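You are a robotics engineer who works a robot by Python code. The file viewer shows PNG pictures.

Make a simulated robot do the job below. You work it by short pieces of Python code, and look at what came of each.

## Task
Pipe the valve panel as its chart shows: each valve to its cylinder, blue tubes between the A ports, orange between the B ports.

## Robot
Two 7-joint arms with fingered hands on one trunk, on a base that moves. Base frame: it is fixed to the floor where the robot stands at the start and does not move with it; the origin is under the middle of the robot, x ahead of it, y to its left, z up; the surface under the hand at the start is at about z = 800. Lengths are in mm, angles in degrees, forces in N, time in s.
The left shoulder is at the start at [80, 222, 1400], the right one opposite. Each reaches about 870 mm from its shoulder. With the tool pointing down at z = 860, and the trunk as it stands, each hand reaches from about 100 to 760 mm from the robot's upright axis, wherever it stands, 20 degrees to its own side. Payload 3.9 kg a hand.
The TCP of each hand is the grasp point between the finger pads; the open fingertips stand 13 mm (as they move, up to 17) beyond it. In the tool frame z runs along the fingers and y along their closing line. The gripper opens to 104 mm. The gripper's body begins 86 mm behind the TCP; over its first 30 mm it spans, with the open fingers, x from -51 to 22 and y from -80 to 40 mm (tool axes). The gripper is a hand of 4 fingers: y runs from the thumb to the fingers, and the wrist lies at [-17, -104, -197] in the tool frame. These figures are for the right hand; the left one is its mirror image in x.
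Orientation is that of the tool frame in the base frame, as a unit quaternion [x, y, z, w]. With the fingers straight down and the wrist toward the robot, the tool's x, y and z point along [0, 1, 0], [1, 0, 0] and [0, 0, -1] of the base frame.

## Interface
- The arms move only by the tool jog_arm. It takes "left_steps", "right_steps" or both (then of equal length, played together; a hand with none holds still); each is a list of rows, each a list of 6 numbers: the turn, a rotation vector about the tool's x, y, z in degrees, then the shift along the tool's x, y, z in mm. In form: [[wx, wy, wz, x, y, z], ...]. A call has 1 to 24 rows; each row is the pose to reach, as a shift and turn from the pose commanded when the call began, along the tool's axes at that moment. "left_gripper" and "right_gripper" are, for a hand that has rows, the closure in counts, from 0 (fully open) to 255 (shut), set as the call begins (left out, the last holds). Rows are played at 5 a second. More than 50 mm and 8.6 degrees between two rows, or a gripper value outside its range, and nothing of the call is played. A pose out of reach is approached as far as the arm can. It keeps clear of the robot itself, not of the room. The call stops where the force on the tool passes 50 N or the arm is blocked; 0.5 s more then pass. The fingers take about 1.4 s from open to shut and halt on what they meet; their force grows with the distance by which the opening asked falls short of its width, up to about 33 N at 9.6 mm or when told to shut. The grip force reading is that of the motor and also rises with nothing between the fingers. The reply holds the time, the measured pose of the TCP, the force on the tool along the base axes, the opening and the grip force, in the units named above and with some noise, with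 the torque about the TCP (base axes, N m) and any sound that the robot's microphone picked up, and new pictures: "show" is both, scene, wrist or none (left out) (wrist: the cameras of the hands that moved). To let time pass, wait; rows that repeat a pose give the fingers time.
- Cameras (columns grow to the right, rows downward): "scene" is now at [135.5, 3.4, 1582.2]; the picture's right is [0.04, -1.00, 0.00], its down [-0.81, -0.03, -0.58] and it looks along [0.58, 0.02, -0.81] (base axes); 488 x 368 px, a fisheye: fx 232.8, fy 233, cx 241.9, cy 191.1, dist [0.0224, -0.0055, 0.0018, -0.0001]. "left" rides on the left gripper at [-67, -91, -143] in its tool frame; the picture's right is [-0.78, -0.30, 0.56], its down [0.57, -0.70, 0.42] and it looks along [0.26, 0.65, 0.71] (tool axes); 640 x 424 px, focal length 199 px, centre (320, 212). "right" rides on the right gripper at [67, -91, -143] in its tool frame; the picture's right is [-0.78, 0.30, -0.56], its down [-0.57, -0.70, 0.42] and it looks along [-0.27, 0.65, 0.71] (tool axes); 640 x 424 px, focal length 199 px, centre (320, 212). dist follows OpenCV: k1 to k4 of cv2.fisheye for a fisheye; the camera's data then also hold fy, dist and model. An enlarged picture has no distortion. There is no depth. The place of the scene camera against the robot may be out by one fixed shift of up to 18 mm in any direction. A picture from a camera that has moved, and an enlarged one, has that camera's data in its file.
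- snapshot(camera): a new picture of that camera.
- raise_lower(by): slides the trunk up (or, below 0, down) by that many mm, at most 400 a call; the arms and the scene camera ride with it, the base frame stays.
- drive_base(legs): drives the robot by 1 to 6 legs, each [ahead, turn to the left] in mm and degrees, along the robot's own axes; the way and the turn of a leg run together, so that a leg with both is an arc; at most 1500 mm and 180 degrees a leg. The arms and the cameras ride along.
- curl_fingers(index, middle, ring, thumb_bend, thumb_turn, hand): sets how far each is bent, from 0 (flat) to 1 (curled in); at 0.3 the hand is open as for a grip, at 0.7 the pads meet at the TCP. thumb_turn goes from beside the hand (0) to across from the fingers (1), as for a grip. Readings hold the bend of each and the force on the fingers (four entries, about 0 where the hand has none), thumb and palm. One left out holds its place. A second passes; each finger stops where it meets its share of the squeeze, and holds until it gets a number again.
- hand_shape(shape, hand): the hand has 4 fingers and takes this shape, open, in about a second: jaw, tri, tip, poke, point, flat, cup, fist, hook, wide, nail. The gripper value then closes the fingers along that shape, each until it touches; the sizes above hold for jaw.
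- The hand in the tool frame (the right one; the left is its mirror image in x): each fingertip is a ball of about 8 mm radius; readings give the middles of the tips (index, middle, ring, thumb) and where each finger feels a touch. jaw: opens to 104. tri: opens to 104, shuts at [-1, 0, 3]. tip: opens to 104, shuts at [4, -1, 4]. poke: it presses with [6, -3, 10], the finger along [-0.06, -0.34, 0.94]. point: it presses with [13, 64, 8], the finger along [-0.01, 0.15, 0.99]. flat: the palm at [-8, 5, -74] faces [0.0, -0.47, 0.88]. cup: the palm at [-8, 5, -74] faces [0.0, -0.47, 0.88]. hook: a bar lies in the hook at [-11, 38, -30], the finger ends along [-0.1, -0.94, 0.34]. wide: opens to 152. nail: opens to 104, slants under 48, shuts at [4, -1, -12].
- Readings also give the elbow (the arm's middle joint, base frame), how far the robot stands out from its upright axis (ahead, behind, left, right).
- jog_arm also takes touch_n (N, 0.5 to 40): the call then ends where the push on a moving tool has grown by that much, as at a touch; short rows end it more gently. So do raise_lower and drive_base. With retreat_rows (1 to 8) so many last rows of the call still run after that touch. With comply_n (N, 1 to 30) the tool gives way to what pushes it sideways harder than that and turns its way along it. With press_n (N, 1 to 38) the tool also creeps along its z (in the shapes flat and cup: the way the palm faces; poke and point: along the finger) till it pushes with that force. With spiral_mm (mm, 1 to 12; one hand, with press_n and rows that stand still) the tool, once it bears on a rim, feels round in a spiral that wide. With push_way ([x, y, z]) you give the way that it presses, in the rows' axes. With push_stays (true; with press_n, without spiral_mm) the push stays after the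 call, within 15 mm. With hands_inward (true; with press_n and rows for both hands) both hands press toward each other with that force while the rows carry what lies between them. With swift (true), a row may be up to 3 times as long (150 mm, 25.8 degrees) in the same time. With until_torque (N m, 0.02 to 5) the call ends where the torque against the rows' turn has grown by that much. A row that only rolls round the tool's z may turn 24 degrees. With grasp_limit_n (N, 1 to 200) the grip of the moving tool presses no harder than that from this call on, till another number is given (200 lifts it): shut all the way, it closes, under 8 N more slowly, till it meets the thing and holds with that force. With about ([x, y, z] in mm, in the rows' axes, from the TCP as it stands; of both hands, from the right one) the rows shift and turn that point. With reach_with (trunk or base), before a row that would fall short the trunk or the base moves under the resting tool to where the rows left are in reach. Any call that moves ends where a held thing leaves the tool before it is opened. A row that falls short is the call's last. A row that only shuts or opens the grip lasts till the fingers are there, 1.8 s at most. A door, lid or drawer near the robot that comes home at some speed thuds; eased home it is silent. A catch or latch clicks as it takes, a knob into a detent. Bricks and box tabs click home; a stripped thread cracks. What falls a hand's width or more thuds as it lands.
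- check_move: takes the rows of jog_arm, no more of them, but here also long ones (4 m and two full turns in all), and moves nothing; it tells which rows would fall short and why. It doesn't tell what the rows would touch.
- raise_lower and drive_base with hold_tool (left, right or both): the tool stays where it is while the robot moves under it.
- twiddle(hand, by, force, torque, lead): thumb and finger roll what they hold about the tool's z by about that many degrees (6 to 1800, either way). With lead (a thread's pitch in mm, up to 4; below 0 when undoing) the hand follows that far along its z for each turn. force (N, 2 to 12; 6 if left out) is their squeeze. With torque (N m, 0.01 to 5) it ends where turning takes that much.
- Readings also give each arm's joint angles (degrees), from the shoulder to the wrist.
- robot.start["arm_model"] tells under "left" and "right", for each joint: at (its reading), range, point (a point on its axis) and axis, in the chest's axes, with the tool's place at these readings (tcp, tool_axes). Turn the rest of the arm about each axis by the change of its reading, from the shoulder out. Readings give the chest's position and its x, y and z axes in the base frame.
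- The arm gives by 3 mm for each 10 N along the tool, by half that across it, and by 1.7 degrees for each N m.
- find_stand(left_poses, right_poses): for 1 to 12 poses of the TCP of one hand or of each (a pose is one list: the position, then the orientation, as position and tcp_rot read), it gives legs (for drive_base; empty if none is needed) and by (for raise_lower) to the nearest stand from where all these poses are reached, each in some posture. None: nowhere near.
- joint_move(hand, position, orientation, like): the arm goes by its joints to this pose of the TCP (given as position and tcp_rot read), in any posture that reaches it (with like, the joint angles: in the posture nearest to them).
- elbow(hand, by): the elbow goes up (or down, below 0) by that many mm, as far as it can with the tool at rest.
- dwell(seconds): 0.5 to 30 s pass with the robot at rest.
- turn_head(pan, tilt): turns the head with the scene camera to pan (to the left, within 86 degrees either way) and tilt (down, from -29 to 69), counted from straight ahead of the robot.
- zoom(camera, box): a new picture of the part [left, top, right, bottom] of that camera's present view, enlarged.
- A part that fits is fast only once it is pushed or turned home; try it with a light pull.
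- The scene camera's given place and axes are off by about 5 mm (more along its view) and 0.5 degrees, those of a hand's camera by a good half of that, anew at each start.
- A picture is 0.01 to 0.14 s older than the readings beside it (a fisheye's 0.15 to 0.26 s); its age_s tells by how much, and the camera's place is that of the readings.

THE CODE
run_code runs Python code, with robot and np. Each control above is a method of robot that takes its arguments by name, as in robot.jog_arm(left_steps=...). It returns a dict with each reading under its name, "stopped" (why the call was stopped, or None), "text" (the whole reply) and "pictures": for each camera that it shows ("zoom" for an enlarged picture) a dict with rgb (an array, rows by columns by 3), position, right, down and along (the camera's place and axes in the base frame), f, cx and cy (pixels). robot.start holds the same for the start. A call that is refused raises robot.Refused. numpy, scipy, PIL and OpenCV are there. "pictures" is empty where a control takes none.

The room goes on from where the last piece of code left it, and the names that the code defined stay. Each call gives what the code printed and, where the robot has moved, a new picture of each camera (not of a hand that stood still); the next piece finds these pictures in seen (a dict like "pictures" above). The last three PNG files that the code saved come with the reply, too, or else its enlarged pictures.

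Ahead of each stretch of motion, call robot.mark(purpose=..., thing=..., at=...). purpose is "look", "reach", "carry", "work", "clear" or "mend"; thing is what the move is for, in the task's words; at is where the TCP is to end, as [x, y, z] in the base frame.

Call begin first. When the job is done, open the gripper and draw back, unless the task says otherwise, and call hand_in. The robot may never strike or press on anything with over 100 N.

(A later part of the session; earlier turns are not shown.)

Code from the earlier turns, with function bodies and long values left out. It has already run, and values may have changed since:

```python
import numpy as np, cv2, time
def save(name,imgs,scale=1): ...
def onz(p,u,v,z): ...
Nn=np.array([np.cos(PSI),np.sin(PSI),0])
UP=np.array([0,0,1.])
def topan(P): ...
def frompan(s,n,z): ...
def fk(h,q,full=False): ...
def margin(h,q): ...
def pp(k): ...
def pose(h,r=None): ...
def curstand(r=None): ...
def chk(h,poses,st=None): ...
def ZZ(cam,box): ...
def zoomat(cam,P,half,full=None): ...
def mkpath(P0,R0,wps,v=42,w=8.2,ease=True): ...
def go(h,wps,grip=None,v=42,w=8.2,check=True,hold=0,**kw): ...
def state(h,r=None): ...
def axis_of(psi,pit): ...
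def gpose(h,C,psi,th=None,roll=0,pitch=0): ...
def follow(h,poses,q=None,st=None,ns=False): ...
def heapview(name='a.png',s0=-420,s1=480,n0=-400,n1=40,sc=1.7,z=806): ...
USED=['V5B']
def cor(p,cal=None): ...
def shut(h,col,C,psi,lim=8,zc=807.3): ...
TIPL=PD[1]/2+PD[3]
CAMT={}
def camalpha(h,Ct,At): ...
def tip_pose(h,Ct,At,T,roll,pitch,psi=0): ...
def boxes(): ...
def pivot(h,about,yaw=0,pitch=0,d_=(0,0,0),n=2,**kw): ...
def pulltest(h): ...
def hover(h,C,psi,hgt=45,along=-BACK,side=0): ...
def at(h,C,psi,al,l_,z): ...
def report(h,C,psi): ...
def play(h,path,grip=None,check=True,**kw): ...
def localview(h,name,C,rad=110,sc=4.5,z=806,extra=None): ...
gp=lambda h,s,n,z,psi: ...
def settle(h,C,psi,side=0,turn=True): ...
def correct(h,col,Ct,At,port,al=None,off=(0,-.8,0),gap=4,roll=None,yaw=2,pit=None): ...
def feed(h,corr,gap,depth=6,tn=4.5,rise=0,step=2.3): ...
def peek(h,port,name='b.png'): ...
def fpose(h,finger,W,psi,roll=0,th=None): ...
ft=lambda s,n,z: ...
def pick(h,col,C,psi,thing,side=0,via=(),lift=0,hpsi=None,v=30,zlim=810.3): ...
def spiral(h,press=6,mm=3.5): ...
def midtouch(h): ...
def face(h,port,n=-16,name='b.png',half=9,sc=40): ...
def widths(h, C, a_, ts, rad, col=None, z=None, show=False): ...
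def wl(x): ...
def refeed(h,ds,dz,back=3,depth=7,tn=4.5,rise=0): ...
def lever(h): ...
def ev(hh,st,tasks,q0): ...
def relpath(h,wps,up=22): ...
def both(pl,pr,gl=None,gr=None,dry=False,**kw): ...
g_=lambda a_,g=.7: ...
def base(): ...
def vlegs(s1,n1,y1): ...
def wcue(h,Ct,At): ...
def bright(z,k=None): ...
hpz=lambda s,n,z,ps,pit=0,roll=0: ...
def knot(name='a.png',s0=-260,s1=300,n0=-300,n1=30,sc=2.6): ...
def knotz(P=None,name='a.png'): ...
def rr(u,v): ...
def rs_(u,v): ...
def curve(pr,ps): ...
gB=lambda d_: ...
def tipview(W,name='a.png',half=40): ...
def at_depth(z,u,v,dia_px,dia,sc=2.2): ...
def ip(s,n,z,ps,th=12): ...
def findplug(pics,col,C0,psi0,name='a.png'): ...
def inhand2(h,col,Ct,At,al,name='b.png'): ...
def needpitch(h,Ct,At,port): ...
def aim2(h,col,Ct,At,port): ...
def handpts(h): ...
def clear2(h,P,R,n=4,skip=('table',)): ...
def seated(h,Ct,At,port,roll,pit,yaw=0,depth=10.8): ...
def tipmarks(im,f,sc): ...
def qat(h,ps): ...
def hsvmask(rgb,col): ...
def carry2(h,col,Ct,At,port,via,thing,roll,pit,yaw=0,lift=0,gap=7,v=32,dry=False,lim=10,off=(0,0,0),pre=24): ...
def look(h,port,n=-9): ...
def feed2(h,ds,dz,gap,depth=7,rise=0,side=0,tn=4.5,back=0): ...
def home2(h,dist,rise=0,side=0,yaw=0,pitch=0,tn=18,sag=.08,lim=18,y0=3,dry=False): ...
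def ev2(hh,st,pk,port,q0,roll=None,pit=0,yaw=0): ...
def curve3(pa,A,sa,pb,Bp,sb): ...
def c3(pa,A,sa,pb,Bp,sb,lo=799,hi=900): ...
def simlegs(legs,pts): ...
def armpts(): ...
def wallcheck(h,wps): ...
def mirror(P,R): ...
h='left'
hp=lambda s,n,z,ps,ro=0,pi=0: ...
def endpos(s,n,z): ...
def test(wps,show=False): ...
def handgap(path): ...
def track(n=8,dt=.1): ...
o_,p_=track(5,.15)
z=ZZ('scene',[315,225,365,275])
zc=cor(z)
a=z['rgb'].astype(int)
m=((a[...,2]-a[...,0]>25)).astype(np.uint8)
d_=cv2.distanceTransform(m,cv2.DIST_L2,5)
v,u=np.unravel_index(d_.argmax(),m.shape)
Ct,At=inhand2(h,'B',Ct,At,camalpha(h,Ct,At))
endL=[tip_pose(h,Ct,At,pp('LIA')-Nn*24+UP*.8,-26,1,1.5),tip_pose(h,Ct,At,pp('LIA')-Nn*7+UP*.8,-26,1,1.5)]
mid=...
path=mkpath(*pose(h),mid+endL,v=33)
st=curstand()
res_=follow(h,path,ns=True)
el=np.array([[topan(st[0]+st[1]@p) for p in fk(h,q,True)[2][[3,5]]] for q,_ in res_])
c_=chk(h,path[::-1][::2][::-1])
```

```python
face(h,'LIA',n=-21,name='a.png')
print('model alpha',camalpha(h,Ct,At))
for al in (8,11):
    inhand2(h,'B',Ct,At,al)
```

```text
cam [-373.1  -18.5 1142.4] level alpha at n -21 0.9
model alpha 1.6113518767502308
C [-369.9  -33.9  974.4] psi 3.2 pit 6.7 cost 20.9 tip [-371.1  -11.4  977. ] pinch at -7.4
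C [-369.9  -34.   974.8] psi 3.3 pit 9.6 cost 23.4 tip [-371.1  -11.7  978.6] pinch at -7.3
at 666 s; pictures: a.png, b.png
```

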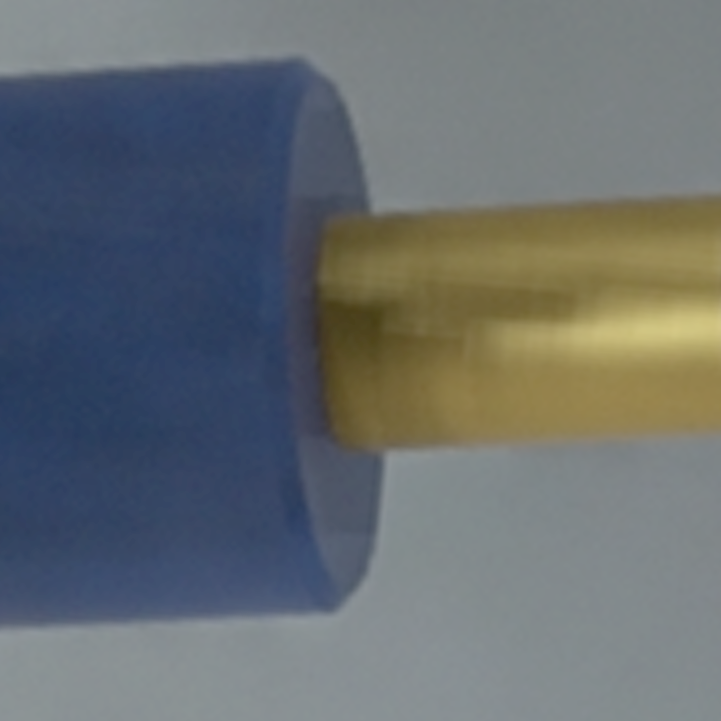

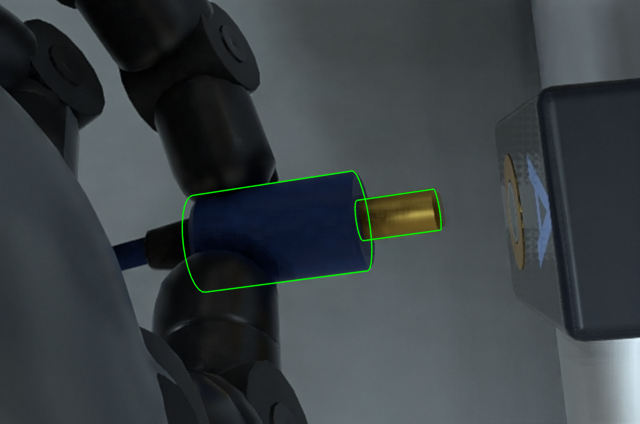

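```python
Ct,At=inhand2(h,'B',Ct,At,10.3)
P,R=pose(h); tip=P+R@(Ct+At*TIPL)
robot.mark(purpose='work',thing='blue plug into LID A',at=(P+Nn*21).tolist())
pivot(h,tip,yaw=-1.5,pitch=-6.5,d_=(1.0,4.5,976.0-tip[2]),n=2); look(h,'LIA')
```

```text
C [-369.9  -33.9  974.7] psi 3.3 pit 8.9 cost 22.2 tip [-371.1  -11.5  978.2] pinch at -7.3
t 667.0 tcp [-366.7  -38.4  963.7] F(s,n,z) [ 0.4  0.  -0.9] w 5.6 gf 5.2 ff [5.6, 0.1, 0.0, 0.0, 5.0, 0.0]
  tips [[-7.8, 8.1, -11.4], [10.9, -3.1, -55.9], [29.8, -4.6, -63.0], [-0.1, -15.2, -13.6]] q [-29  40  28 101  36 -89 130] elbow [-344.8 -435.9 1187.1]
  | left joints allow a turn about the tool's z of: [360.0, -60.0]
moved [1.2 1.9 1.1] [[-376.1, -38.0, 972.9], None, None, [-365.0, -37.0, 977.7]]
port [-369.9   -0.2  975.3] cam [-372.     4.9 1140.1] view dir (s,z) [-0.01, 1.0] midtouch [-370.6  -37.5  975.3] level alpha at n=-7: 4.2, n=-18: 8.0
at 667 s; pictures: scene, left, b.png, a.png
```

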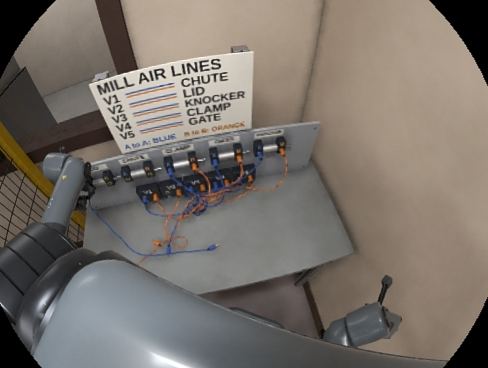

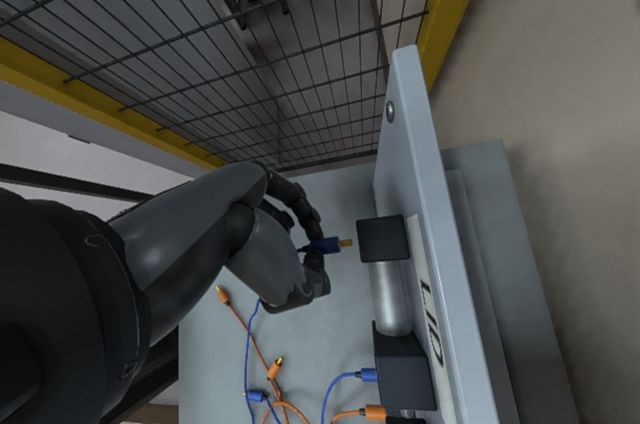

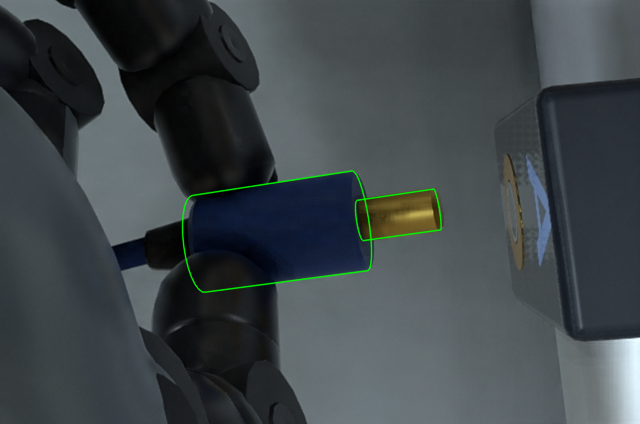

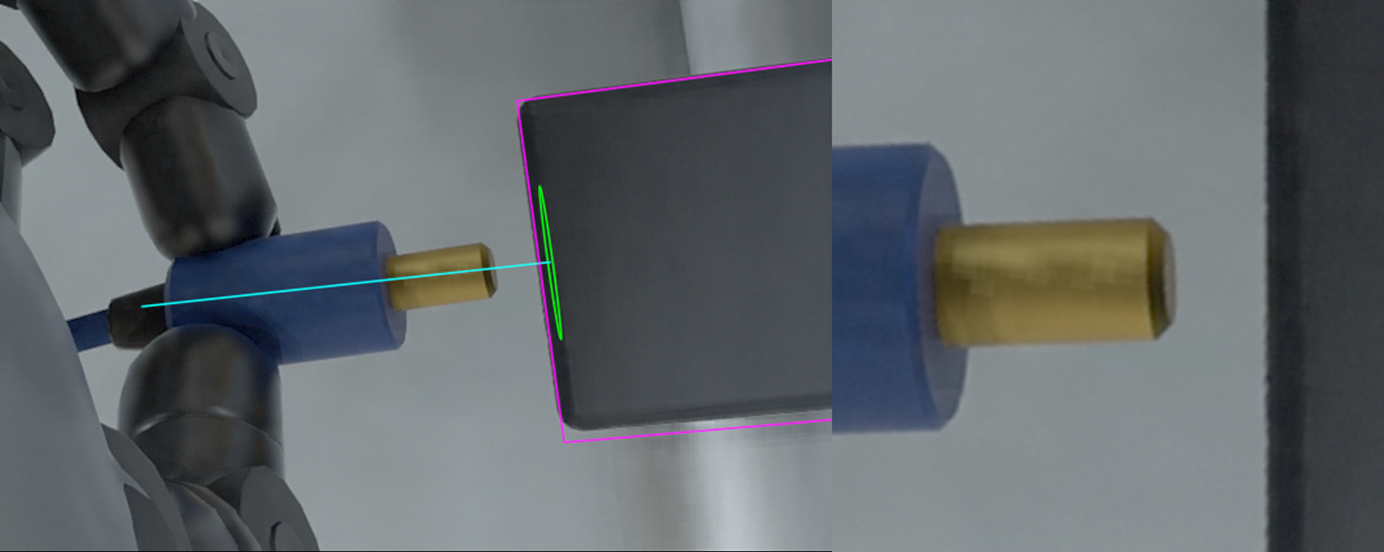

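```python
d_=feed2(h,-.7,0,4.8,depth=7,rise=0,side=0); print(d_); look(h,'LIA')
```

```text
t 669.0 tcp [-368.3  -29.1  963.8] F(s,n,z) [ 1.4 -3.9  0. ] w 5.0 gf 10.7 ff [9.6, 0.0, 0.1, 0.1, 8.7, 0.1]
  tips [[-7.8, 8.1, -11.4], [10.8, -2.2, -57.2], [30.1, -5.1, -63.7], [0.0, -14.0, -13.9]] q [-27  41  28  98  36 -89 130] elbow [-340.7 -423.3 1185.4]
  | left joints allow a turn about the tool's z of: [360.0, -70.0]
moved [-1.6  9.2  0.1] [[-376.3, -28.9, 971.0], None, None, [-365.3, -27.7, 976.1]]
4.442384214312335
port [-369.9   -0.2  975.3] cam [-373.1   14.3 1139.4] view dir (s,z) [-0.02, 1.0] midtouch [-370.8  -28.3  973.5] level alpha at n=-7: 7.4, n=-18: 11.3
at 669 s; pictures: scene, left, a.png
```

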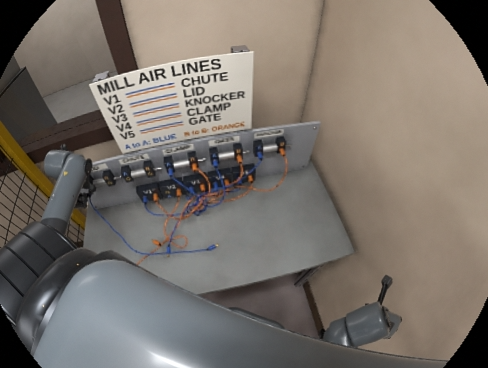

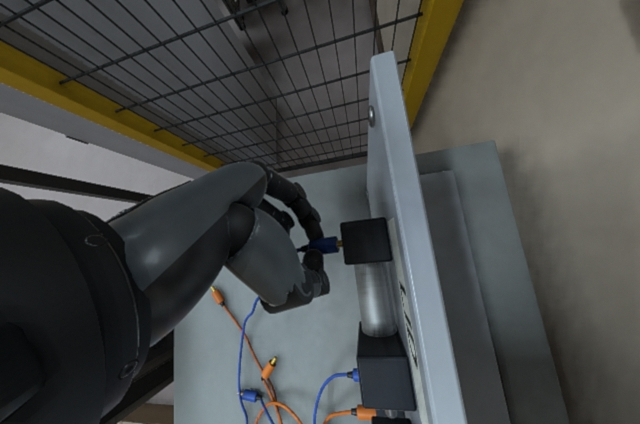

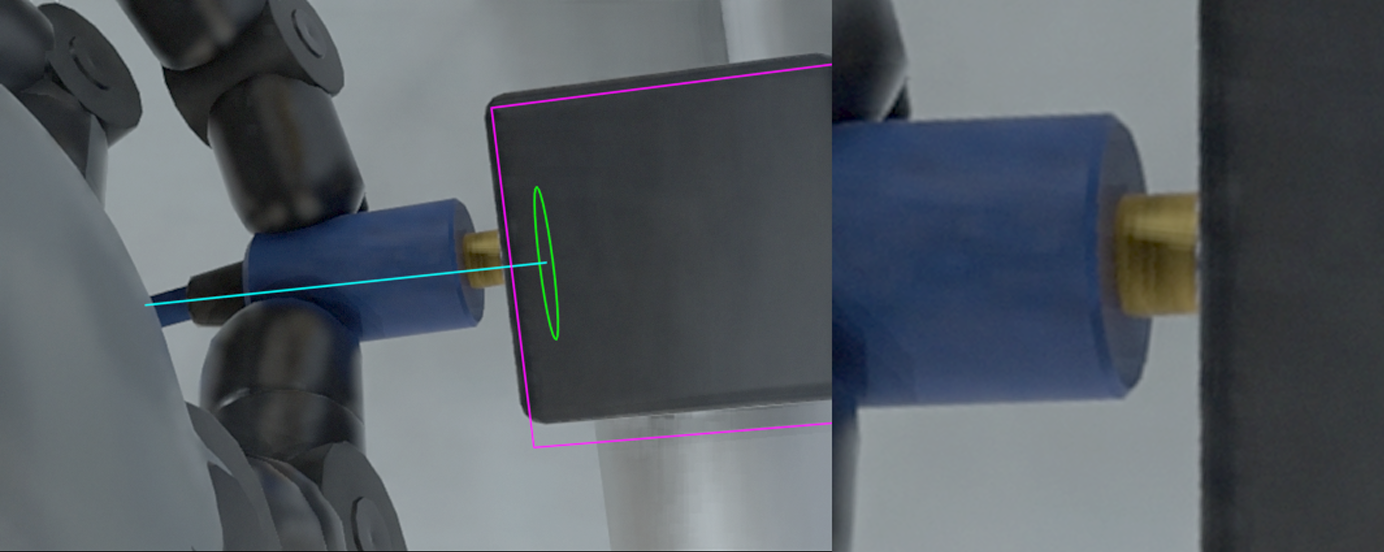

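```python
ok=home2(h,16,rise=.5,side=.4,yaw=4,pitch=1.5,tn=14); print(ok); look(h,'LIA')
```

```text
ok end clear [(6.5, 'thip', 'LIAbar'), (8.5, 'thip', 'LIA'), (11.9, 'thmid', 'LIA')]
t 671.0 tcp [-367.3  -17.3  964.6] F(s,n,z) [ -0.1 -12.9  -0.9] w 3.4 gf 18.0 ff [18.7, 0.0, 0.0, 0.0, 17.6, 0.0]
  tips [[-7.8, 8.1, -11.4], [10.8, -2.2, -57.2], [30.1, -5.1, -63.7], [2.8, -13.2, -13.5]] q [-24  41  28  96  35 -90 133] elbow [-337.1 -414.4 1178.7]
  | left joints allow a turn about the tool's z of: [220.0, -70.0]
  | heard: snap
moved [ 1.  11.9  0.8] turn [ 1.1 -0.2  4.3] [[-375.1, -17.5, 970.7], None, None, [-363.9, -17.3, 976.3]]
F [ -0.1 -12.9  -0.9] T [0.09, -0.02, 0.04] acts at (ds,dz) from tcp -3.0 7.0
True
port [-369.9   -0.2  975.3] cam [-376.5   23.3 1142. ] view dir (s,z) [-0.04, 1.0] midtouch [-369.5  -17.4  973.5] level alpha at n=-7: 10.4, n=-18: 14.2
at 671 s; pictures: scene, left, a.png
```

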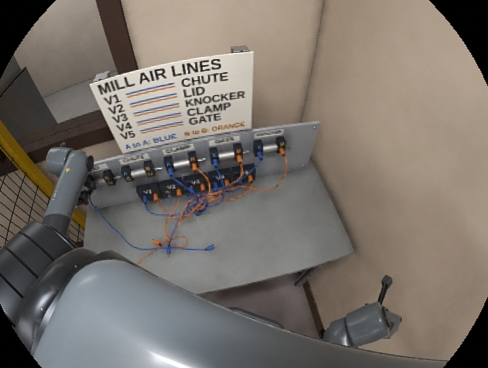

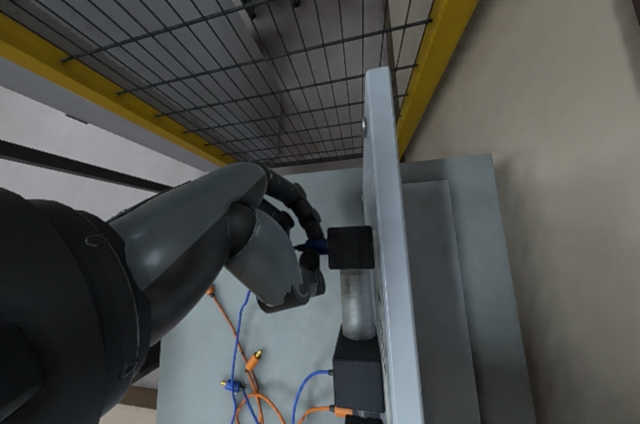

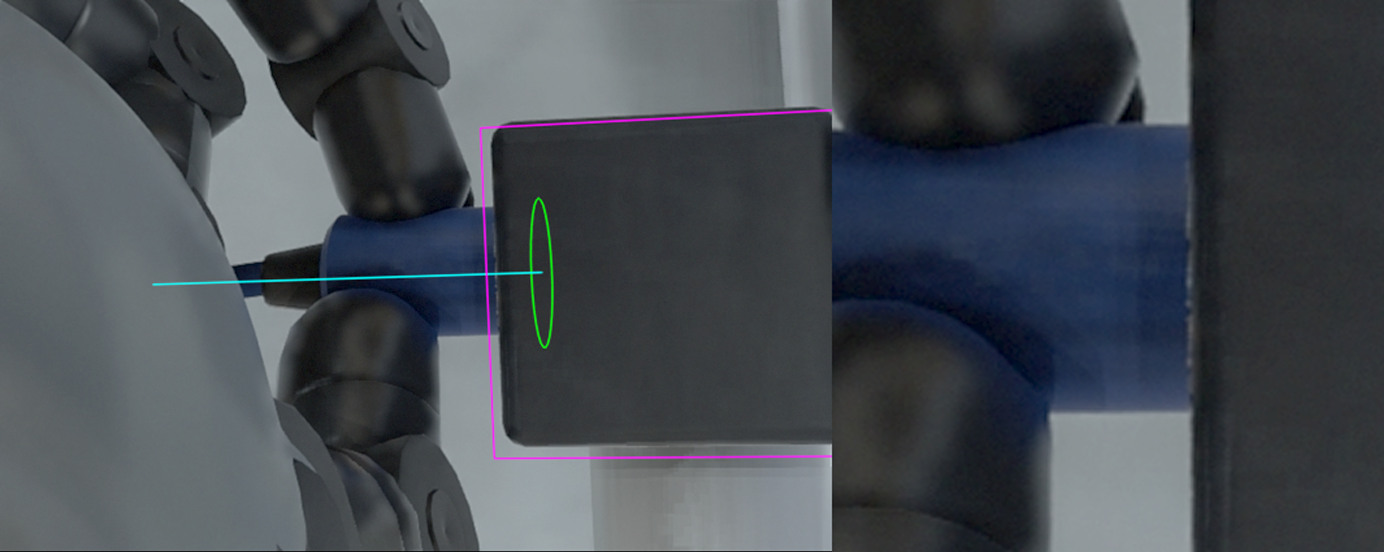

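```python
ok=pulltest(h); print(ok)
if ok: USED.append('LIA')
heapview('a.png',s0=-400,s1=250,n0=-380,n1=40,sc=2.3)
C,psi=findplug([zoomat('scene',frompan(45,-235,807),20)],'B',frompan(45,-235,807),-90,name='b.png')
```

```text
pull: F [-0.8 -3.3  0.6] moved [-0.4 -1.2  2.6] []
True
Traceback (most recent call last):
  File "code322", line 4, in <module>
    C,psi=findplug([zoomat('scene',frompan(45,-235,807),20)],'B',frompan(45,-235,807),-90,name='b.png')
          ~~~~~~~~^^^^^^^^^^^^^^^^^^^^^^^^^^^^^^^^^^^^^^^^^^^^^^^^^^^^^^^^^^^^^^^^^^^^^^^^^^^^^^^^^^^^^
  File "code179", line 10, in findplug
    x=fitplug(pics,col,best[1][0],best[1][1],name=name); ps=(x[1]-psi0+180)%360-180+psi0
                       ~~~~^^^
TypeError: 'NoneType' object is not subscriptable
at 672 s; pictures: scene, a.png
```

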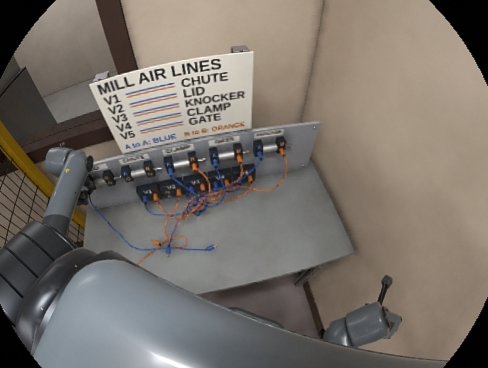

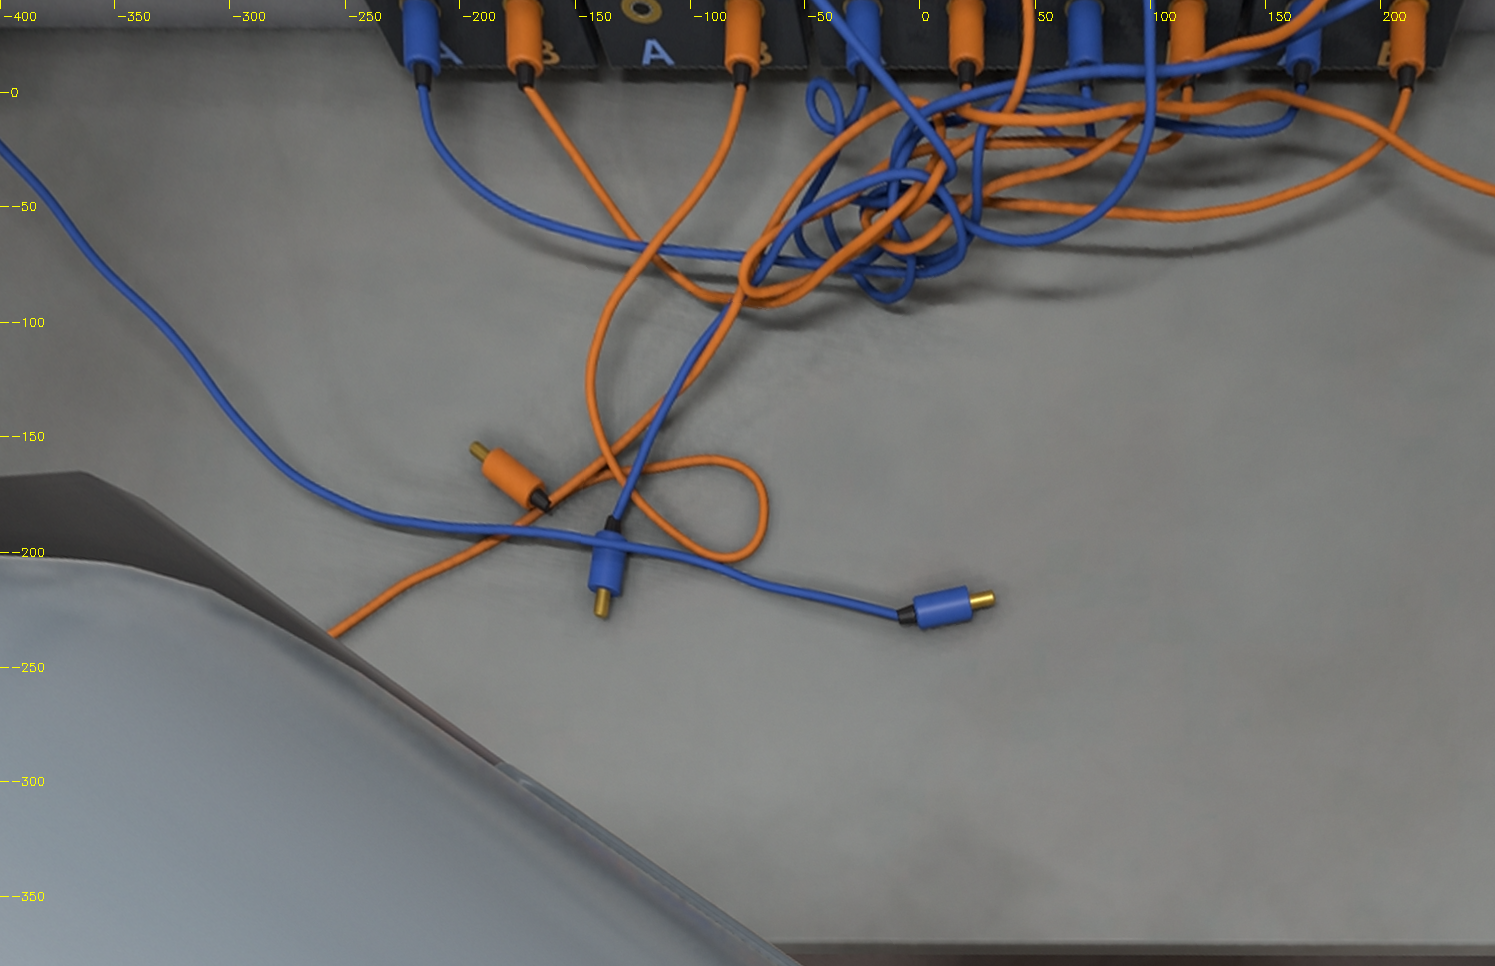

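```python
C,psi=findplug([zoomat('scene',frompan(10,-224,807),20)],'B',frompan(10,-224,807),-80,name='b.png')
P,R=pose(h)
w1=[(P+UP*11-Nn*13,R),(P+UP*26-Nn*50,R)]
w2=[gpose(h,frompan(-300,-160,990),-14,roll=-18),gpose(h,frompan(-110,-222,930),-55,roll=-4),hover(h,C,psi,55),at(h,C,psi,-7,-3,826)]
t_=test(w1+w2); print(t_,min(clear2(h,*p,n=1)[0] for p in mkpath(P,R,w1+w2)[2:]))
if t_[2]=='ok':
    robot.mark(purpose='clear',thing='blue plug in LID A',at=w1[-1][0].tolist())
    pa=mkpath(P,R,w1,v=14,ease=False); pb=mkpath(*w1[-1],w2,v=40)
    pa=[(P+UP*2-Nn*1,R)]+pa
    r=play(h,pa,grip=200,check=False)
    robot.mark(purpose='reach',thing='blue tube (other plug, for V2 A)',at=gpose(h,C,psi)[0].tolist())
    r=go(h,w2,grip=200,v=40); state(h)
    C,psi=findplug([zoomat(h,C,40)],'B',C,psi); report(h,C,psi)
```

```text
plug [   9.6 -224.4  807. ] -78.0 3.0
(15, 8.65894668259179, 'ok') (77.4, 'ixdip', 'LIA')
t 677.2 tcp [   1.5 -228.4  810.6] F(s,n,z) [ 1.   0.1 -0.4] w 22.5 gf 0.1 ff [0.0, 0.1, 0.1, 0.1, 0.0, 0.0]
  tips [[-8.8, 18.0, -10.3], [11.2, -3.7, -46.6], [29.7, -6.7, -54.2], [0.0, -19.1, -13.3]] q [-34  26 -33 103 -41 -52 127] elbow [-293.9 -520.9 1148.8]
  | left joints allow a turn about the tool's z of: [210.0, -90.0]
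plug [   7.6 -226.   807.1] -78.0 9.8
tips z [822.  824.4] lat [ 18.3 -19.9] along [-7.6 -6.5] None [0.0, 0.1, 0.1, 0.1, 0.0, 0.0]
at 677 s; pictures: scene, left, b.png, a.png
```

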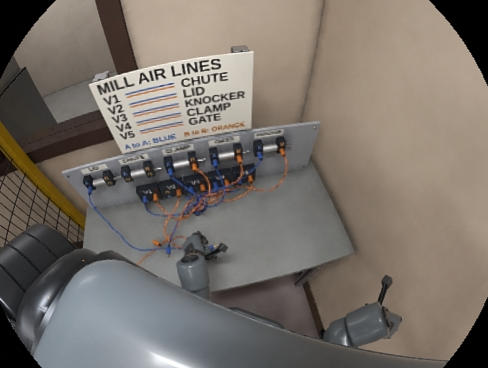

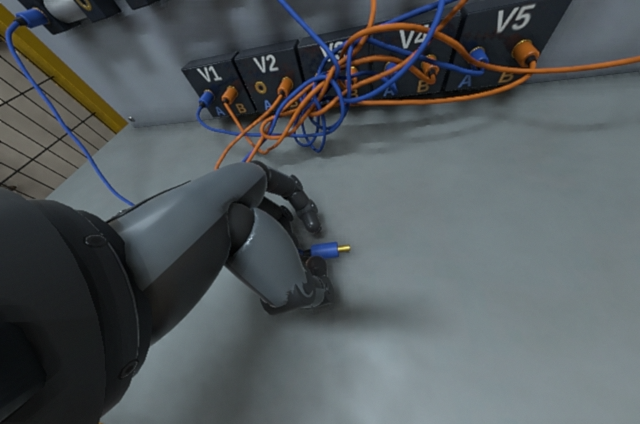

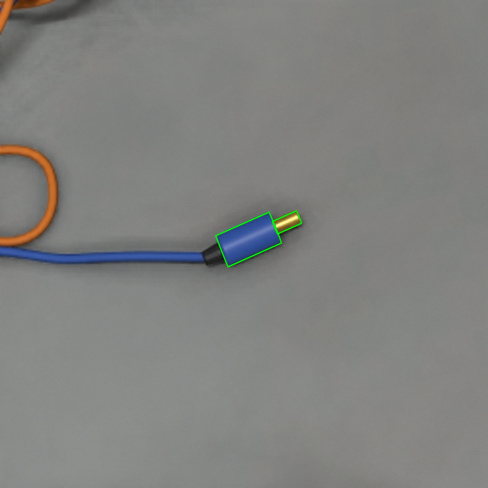

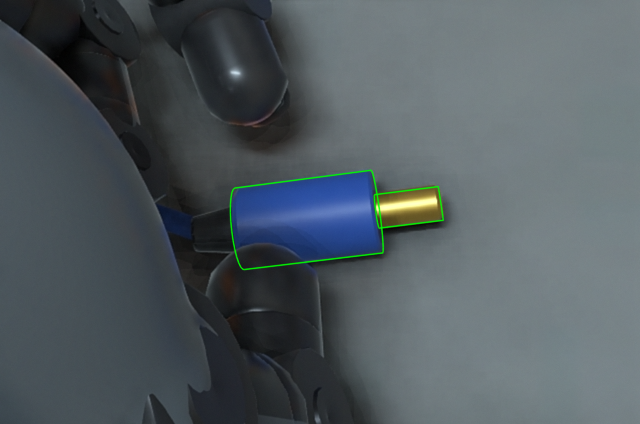

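```python
z_=settle(h,C,psi,side=0)
print(z_)
if z_<810.6:
    Ct,At,C,psi=shut(h,'B',C,psi)
    print('pinch at',(midtouch(h)-C)@axis_of(psi,0))
```

```text
STOPPED: stopped in row 6 (left hand): the force on the tool changed by as much as was asked; the commanded pose now lies on the row's line, as far along as the tool got
tips z [807.6 810. ] lat [ 19.3 -18.8] along [-6.6 -5.5] [None, None, None, [2.2, -242.2, 800.0]] [0.1, 0.0, 0.0, 0.0, 0.4, 0.1]
808.7325259901968
t 681.0 tcp [   2.3 -227.4  795.7] F(s,n,z) [ 1.1 -0.3  1.9] w 7.4 gf 8.5 ff [7.3, 0.1, 0.0, 0.0, 9.8, 0.0]
  tips [[-8.2, 8.1, -12.2], [10.7, -3.4, -55.5], [30.7, -5.5, -63.5], [0.0, -14.7, -13.5]] q [-32  26 -34 100 -43 -50 130] elbow [-287.9 -513.9 1144.3]
  | left joints allow a turn about the tool's z of: [70.0, -90.0]
[[1.5, -223.2, 807.7], None, None, [2.9, -235.3, 806.2]]
plug [   8.5 -227.1  807.3] -81.5 15.2
[-9.5 -3.6 -8.3] [-0.862, -0.326, 0.388]
pinch at -6.564240735720326
at 681 s; pictures: scene, left, b.png
```

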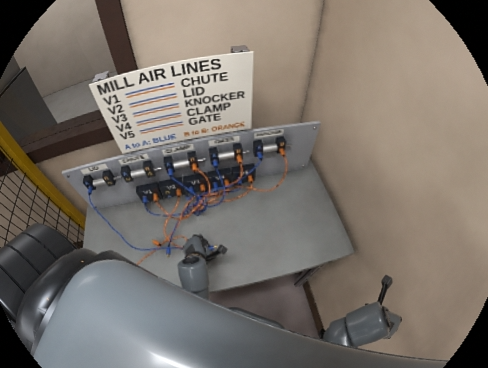

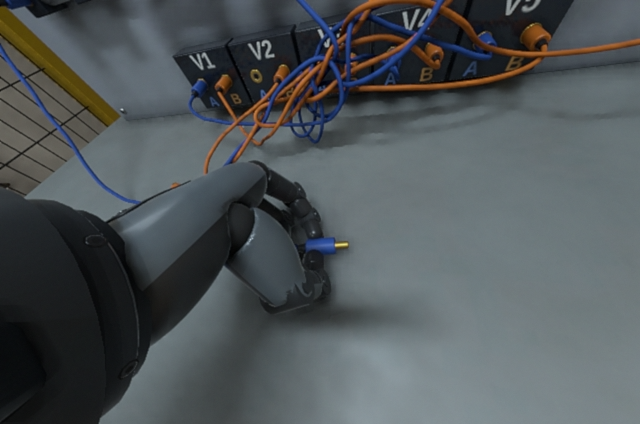

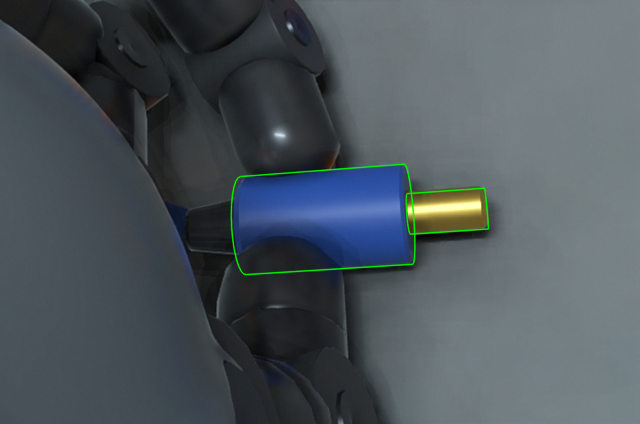

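```python
for roll in(-14,-18,-22,-26):
    for pit,yaw in((3,2),(5,5),(6,8)):
        Pq,Rq=seated(h,Ct,At,'V2A',roll,pit,yaw); print(roll,pit,yaw,clear2(h,Pq,Rq,4),'cam',topan(Pq+Rq@CAMT[h]['position']).round())
z=zoomat(h,pp('V2A')-Nn*40,55); z2=zoomat('scene',pp('V2A')-Nn*40,35); save('a.png',[g_(z['rgb']),g_(z2['rgb'])],1.4)
```

```text
-14 3 2 [(-3.8, 'ixpip', 'V1B'), (-1.5, 'ixmid', 'V1B'), (-0.6, 'thip', 'V2B'), (2.0, 'thip', 'valves')] cam [ -80.    7. 1021.]
-14 5 5 [(-2.0, 'ixpip', 'V1B'), (-0.3, 'thip', 'V2B'), (-0.1, 'ixmid', 'V1B'), (0.9, 'thip', 'valves')] cam [ -81.    3. 1022.]
-14 6 8 [(-0.5, 'thip', 'valves'), (-0.0, 'thip', 'V2B'), (0.2, 'ixpip', 'V1B'), (0.9, 'ixmid', 'V1B')] cam [ -82.    1. 1022.]
-18 3 2 [(-5.9, 'ixpip', 'V1B'), (-1.8, 'ixmid', 'V1B'), (1.8, 'thip', 'V2B'), (2.2, 'thip', 'valves')] cam [ -92.    6. 1023.]
-18 5 5 [(-3.5, 'ixpip', 'V1B'), (-0.5, 'ixmid', 'V1B'), (1.1, 'thip', 'valves'), (2.0, 'thip', 'V2B')] cam [ -93.    2. 1023.]
-18 6 8 [(-1.1, 'ixpip', 'V1B'), (-0.2, 'thip', 'valves'), (0.5, 'ixmid', 'V1B'), (2.3, 'thip', 'V2B')] cam [ -94.   -0. 1024.]
-22 3 2 [(-6.5, 'ixpip', 'V1B'), (-1.8, 'ixmid', 'V1B'), (2.3, 'thip', 'valves'), (4.2, 'thip', 'V2B')] cam [-104.    6. 1024.]
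-22 5 5 [(-4.1, 'ixpip', 'V1B'), (-0.1, 'ixmid', 'V1B'), (1.4, 'thip', 'valves'), (4.5, 'thip', 'V2B')] cam [-104.    0. 1024.]
-22 6 8 [(-1.7, 'ixpip', 'V1B'), (0.2, 'thip', 'valves'), (0.8, 'ixmid', 'V1B'), (4.7, 'thip', 'V2B')] cam [-105.   -2. 1025.]
-26 3 2 [(-6.7, 'ixpip', 'V1B'), (-1.2, 'ixmid', 'V1B'), (2.5, 'thip', 'valves'), (5.3, 'cam', 'board')] cam [-115.    6. 1024.]
-26 5 5 [(-4.3, 'ixpip', 'V1B'), (0.5, 'ixmid', 'V1B'), (1.7, 'thip', 'valves'), (6.9, 'thip', 'V2B')] cam [-116.   -1. 1025.]
-26 6 8 [(-1.8, 'ixpip', 'V1B'), (0.6, 'thip', 'valves'), (1.8, 'ixmid', 'V1B'), (7.1, 'thip', 'V2B')] cam [-117.   -4. 1025.]
at 681 s; pictures: a.png
```

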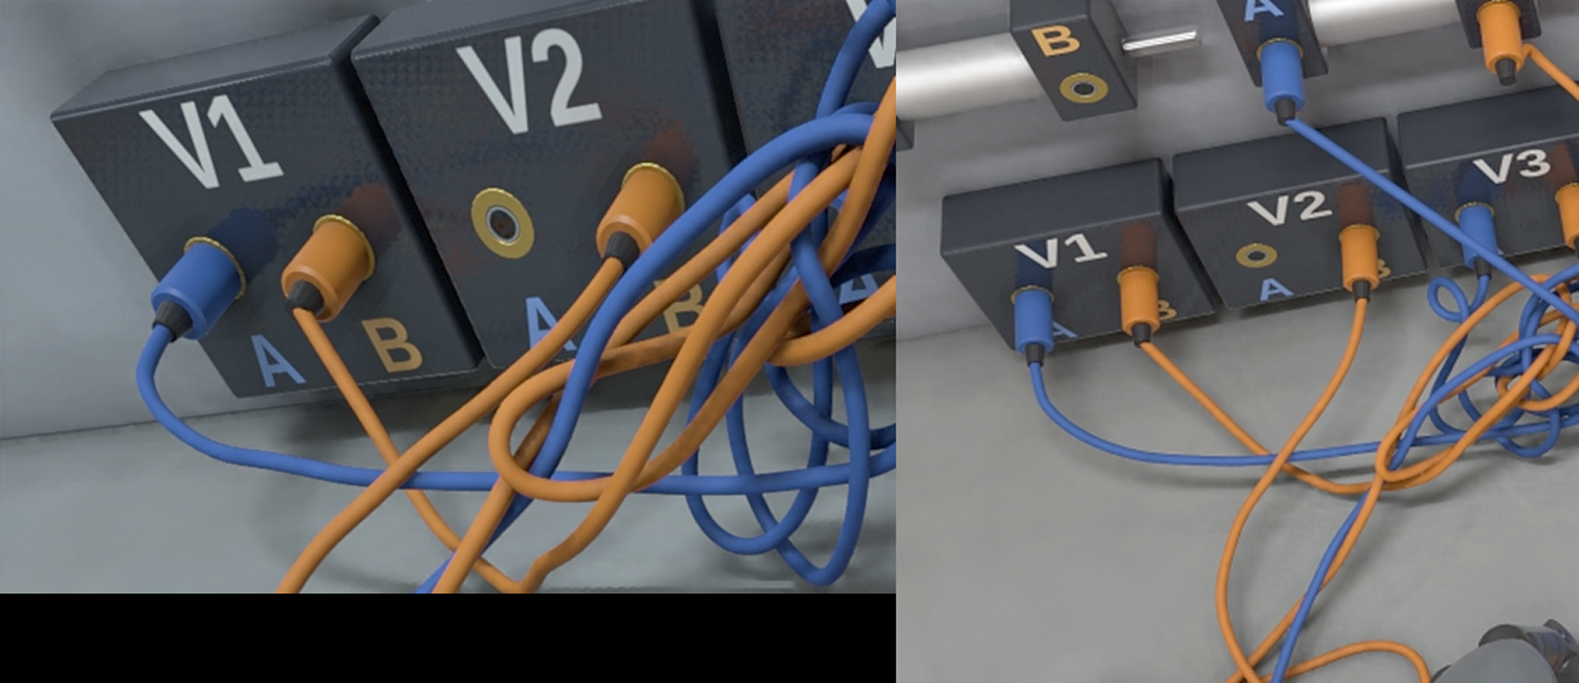

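```python
via=[(-5,-190,900,-66,.1),(-35,-145,985,-42,.35),(-105,-125,945,-12,.8),(-113,-85,880,1,1)]
Pq,Rq=seated(h,Ct,At,'V2A',-16,3,2); print([x for x in clear2(h,Pq,Rq,60) if x[1] in('cam','brk','flange','palm','thb')][:5])
r=carry2(h,'B',Ct,At,'V2A',via,'blue tube to V2 A',-16,3,yaw=2,lift=14,gap=7,lim=11,off=(0,0,.8),v=32)
if r: look(h,'V2A')
```

```text
[(4.2, 'cam', 'board'), (5.0, 'flange', 'CLA'), (6.5, 'cam', 'CLA'), (9.9, 'brk', 'CLA'), (18.9, 'thb', 'CLA')]
rows 16 clear (1.4, 'thip', 'V2B') ok
t 685.0 tcp [-109.4  -33.4  840.8] F(s,n,z) [-0.   0.2 -0.4] w 5.8 gf 5.1 ff [6.0, 0.0, 0.1, 0.1, 5.9, 0.0]
  tips [[-8.2, 8.1, -12.2], [10.7, -3.4, -55.5], [30.3, -4.6, -63.1], [1.6, -15.8, -12.5]] q [ -6  13   1  88 -10 -88 155] elbow [-177.5 -415.  1092. ]
  | left joints allow a turn about the tool's z of: [160.0, -130.0]
port [-111.   -0.  855.] cam [ -87.3   -7.  1020. ] view dir (s,z) [0.14, 0.99] midtouch [-110.2  -34.8  853.1] level alpha at n=-7: -0.0, n=-18: 3.8
at 685 s; pictures: scene, left, a.png
```

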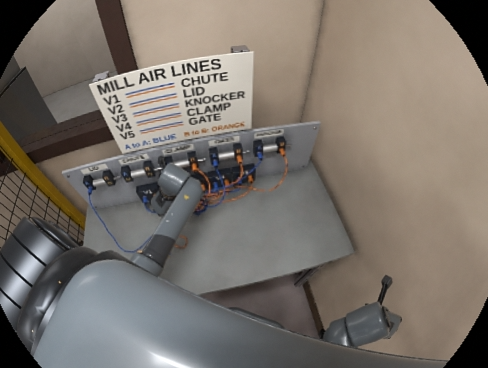

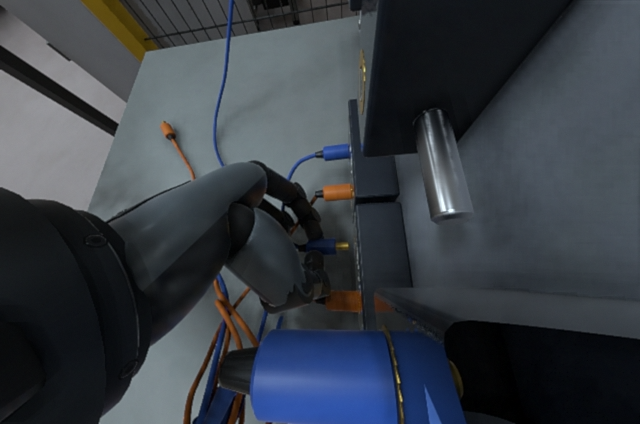

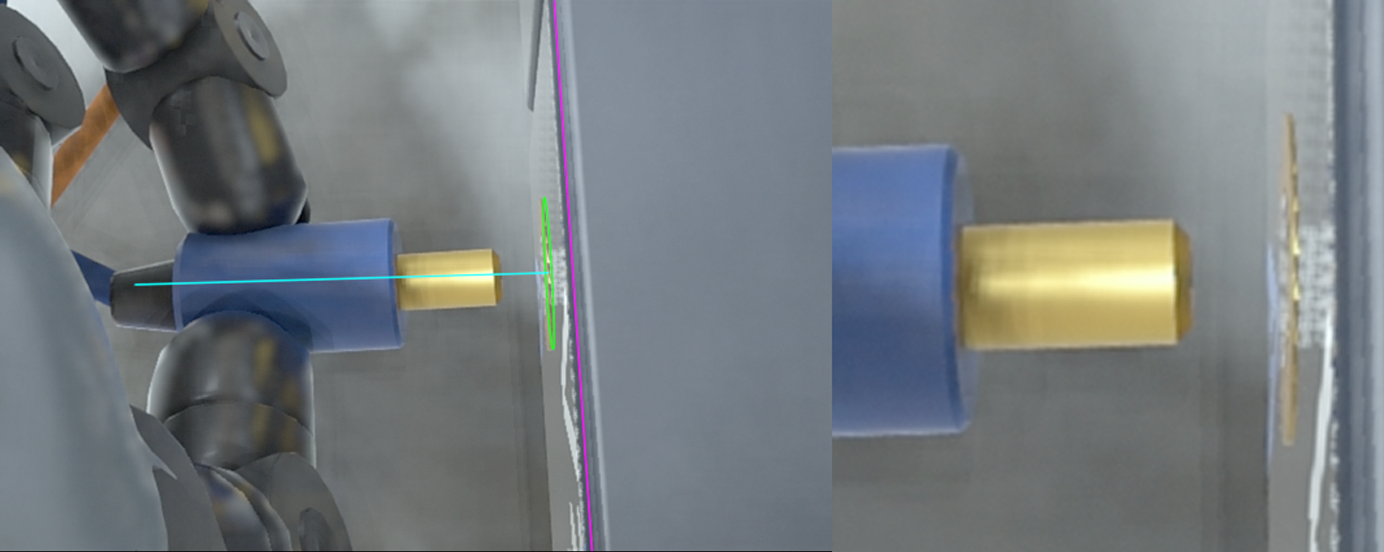

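```python
robot.mark(purpose='work',thing='blue plug into V2 A',at=(pose(h)[0]+Nn*16).tolist())
d_=feed2(h,0,.8,4.6,depth=7,rise=0,side=0); print(d_); look(h,'V2A')
z=zoomat(h,pp('V2A')-Nn*25,85); save('b.png',[g_(z['rgb'])],1.6)
```

```text
STOPPED: stopped in row 7 (left hand): the force on the tool changed by as much as was asked; the commanded pose now lies on the row's line, as far along as the tool got
t 687.0 tcp [-107.9  -27.5  842.7] F(s,n,z) [-0.7 -1.   0. ] w 6.0 gf 8.7 ff [8.7, 0.1, 0.0, 0.0, 8.5, 0.0]
  tips [[-8.2, 8.1, -12.2], [11.1, -2.8, -56.9], [30.5, -5.1, -63.9], [1.7, -14.1, -14.2]] q [ -5  13   1  87 -10 -88 155] elbow [-174.  -411.9 1093.3]
  | left joints allow a turn about the tool's z of: [150.0, -130.0]
  | stopped in row 7 (left hand): the force on the tool changed by as much as was asked; the commanded pose now lies on the row's line, as far along as the tool got
moved [1.5 5.9 1.9] [[-115.9, -27.1, 853.2], None, None, [-103.8, -29.6, 856.1]]
1.272828983976817
port [-111.   -0.  855.] cam [ -84.8   -2.  1021.3] view dir (s,z) [0.16, 0.99] midtouch [-109.8  -28.3  854.7] level alpha at n=-7: 1.7, n=-18: 5.4
at 687 s; pictures: scene, left, a.png, b.png
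```

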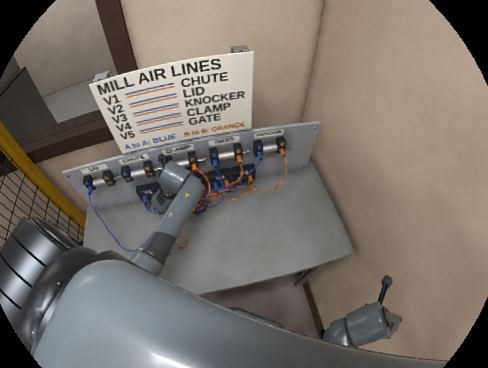

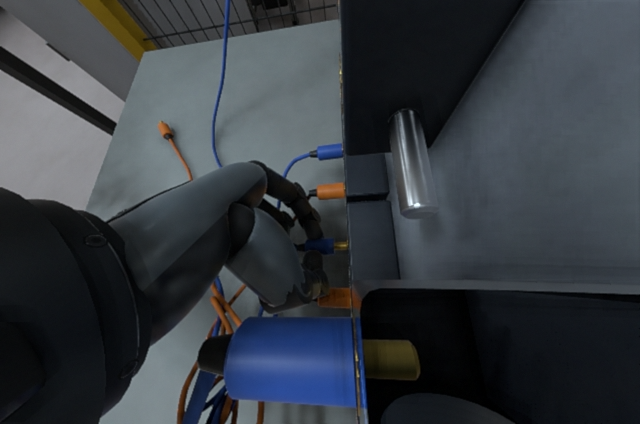

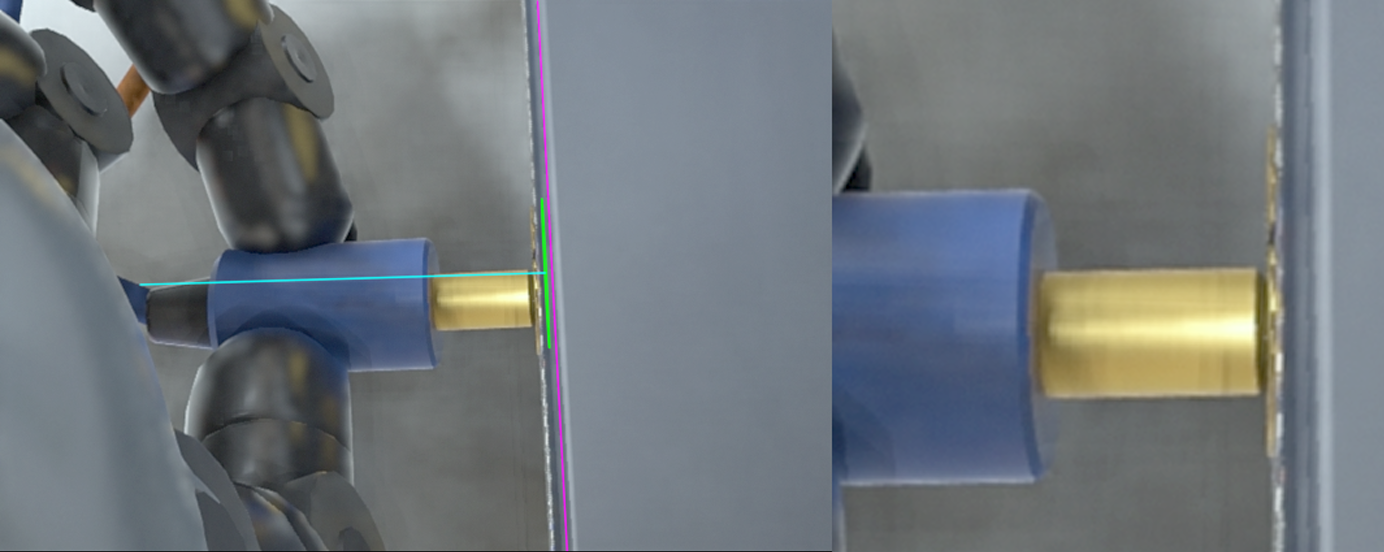

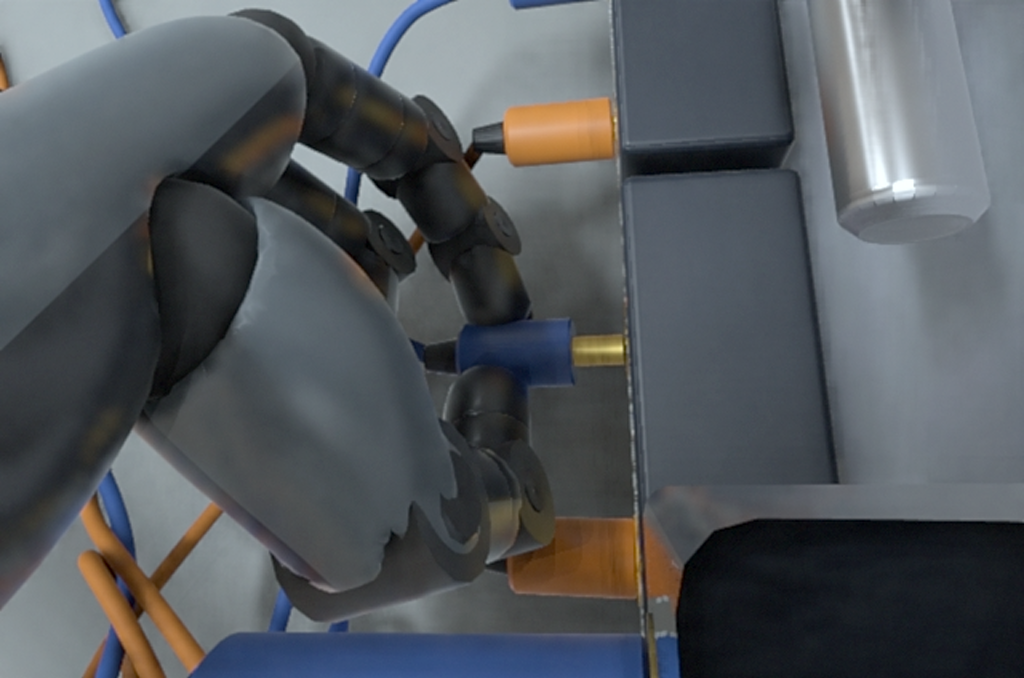

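```python
d_=feed2(h,-2.0,-.4,0,depth=6.5,rise=0,side=0,back=2.5); print(d_); look(h,'V2A')
z=zoomat(h,pp('V2A')-Nn*25,85); save('b.png',[g_(z['rgb'])],1.6)
```

```text
STOPPED: stopped in row 7 (left hand): the force on the tool changed by as much as was asked; the commanded pose now lies on the row's line, as far along as the tool got
t 688.9 tcp [-109.7  -28.7  841.8] F(s,n,z) [ 0.3 -1.  -0.1] w 4.1 gf 9.2 ff [9.6, 0.0, 0.0, 0.1, 9.7, 0.0]
  tips [[-8.1, 6.8, -11.8], [11.1, -2.8, -56.9], [30.5, -5.1, -63.9], [1.8, -13.7, -12.7]] q [ -5  13   1  87 -10 -88 155] elbow [-171.3 -411.6 1093.1]
  | left joints allow a turn about the tool's z of: [150.0, -130.0]
  | stopped in row 7 (left hand): the force on the tool changed by as much as was asked; the commanded pose now lies on the row's line, as far along as the tool got
moved [-1.7 -1.1 -0.9] [[-117.3, -29.1, 851.8], None, None, [-103.8, -29.8, 854.7]]
-1.1384789047039874
port [-111.   -0.  855.] cam [ -85.5   -2.  1018.4] view dir (s,z) [0.15, 0.99] midtouch [-110.5  -29.4  853.2] level alpha at n=-7: 1.7, n=-18: 5.6
at 689 s; pictures: scene, a.png, b.png
```

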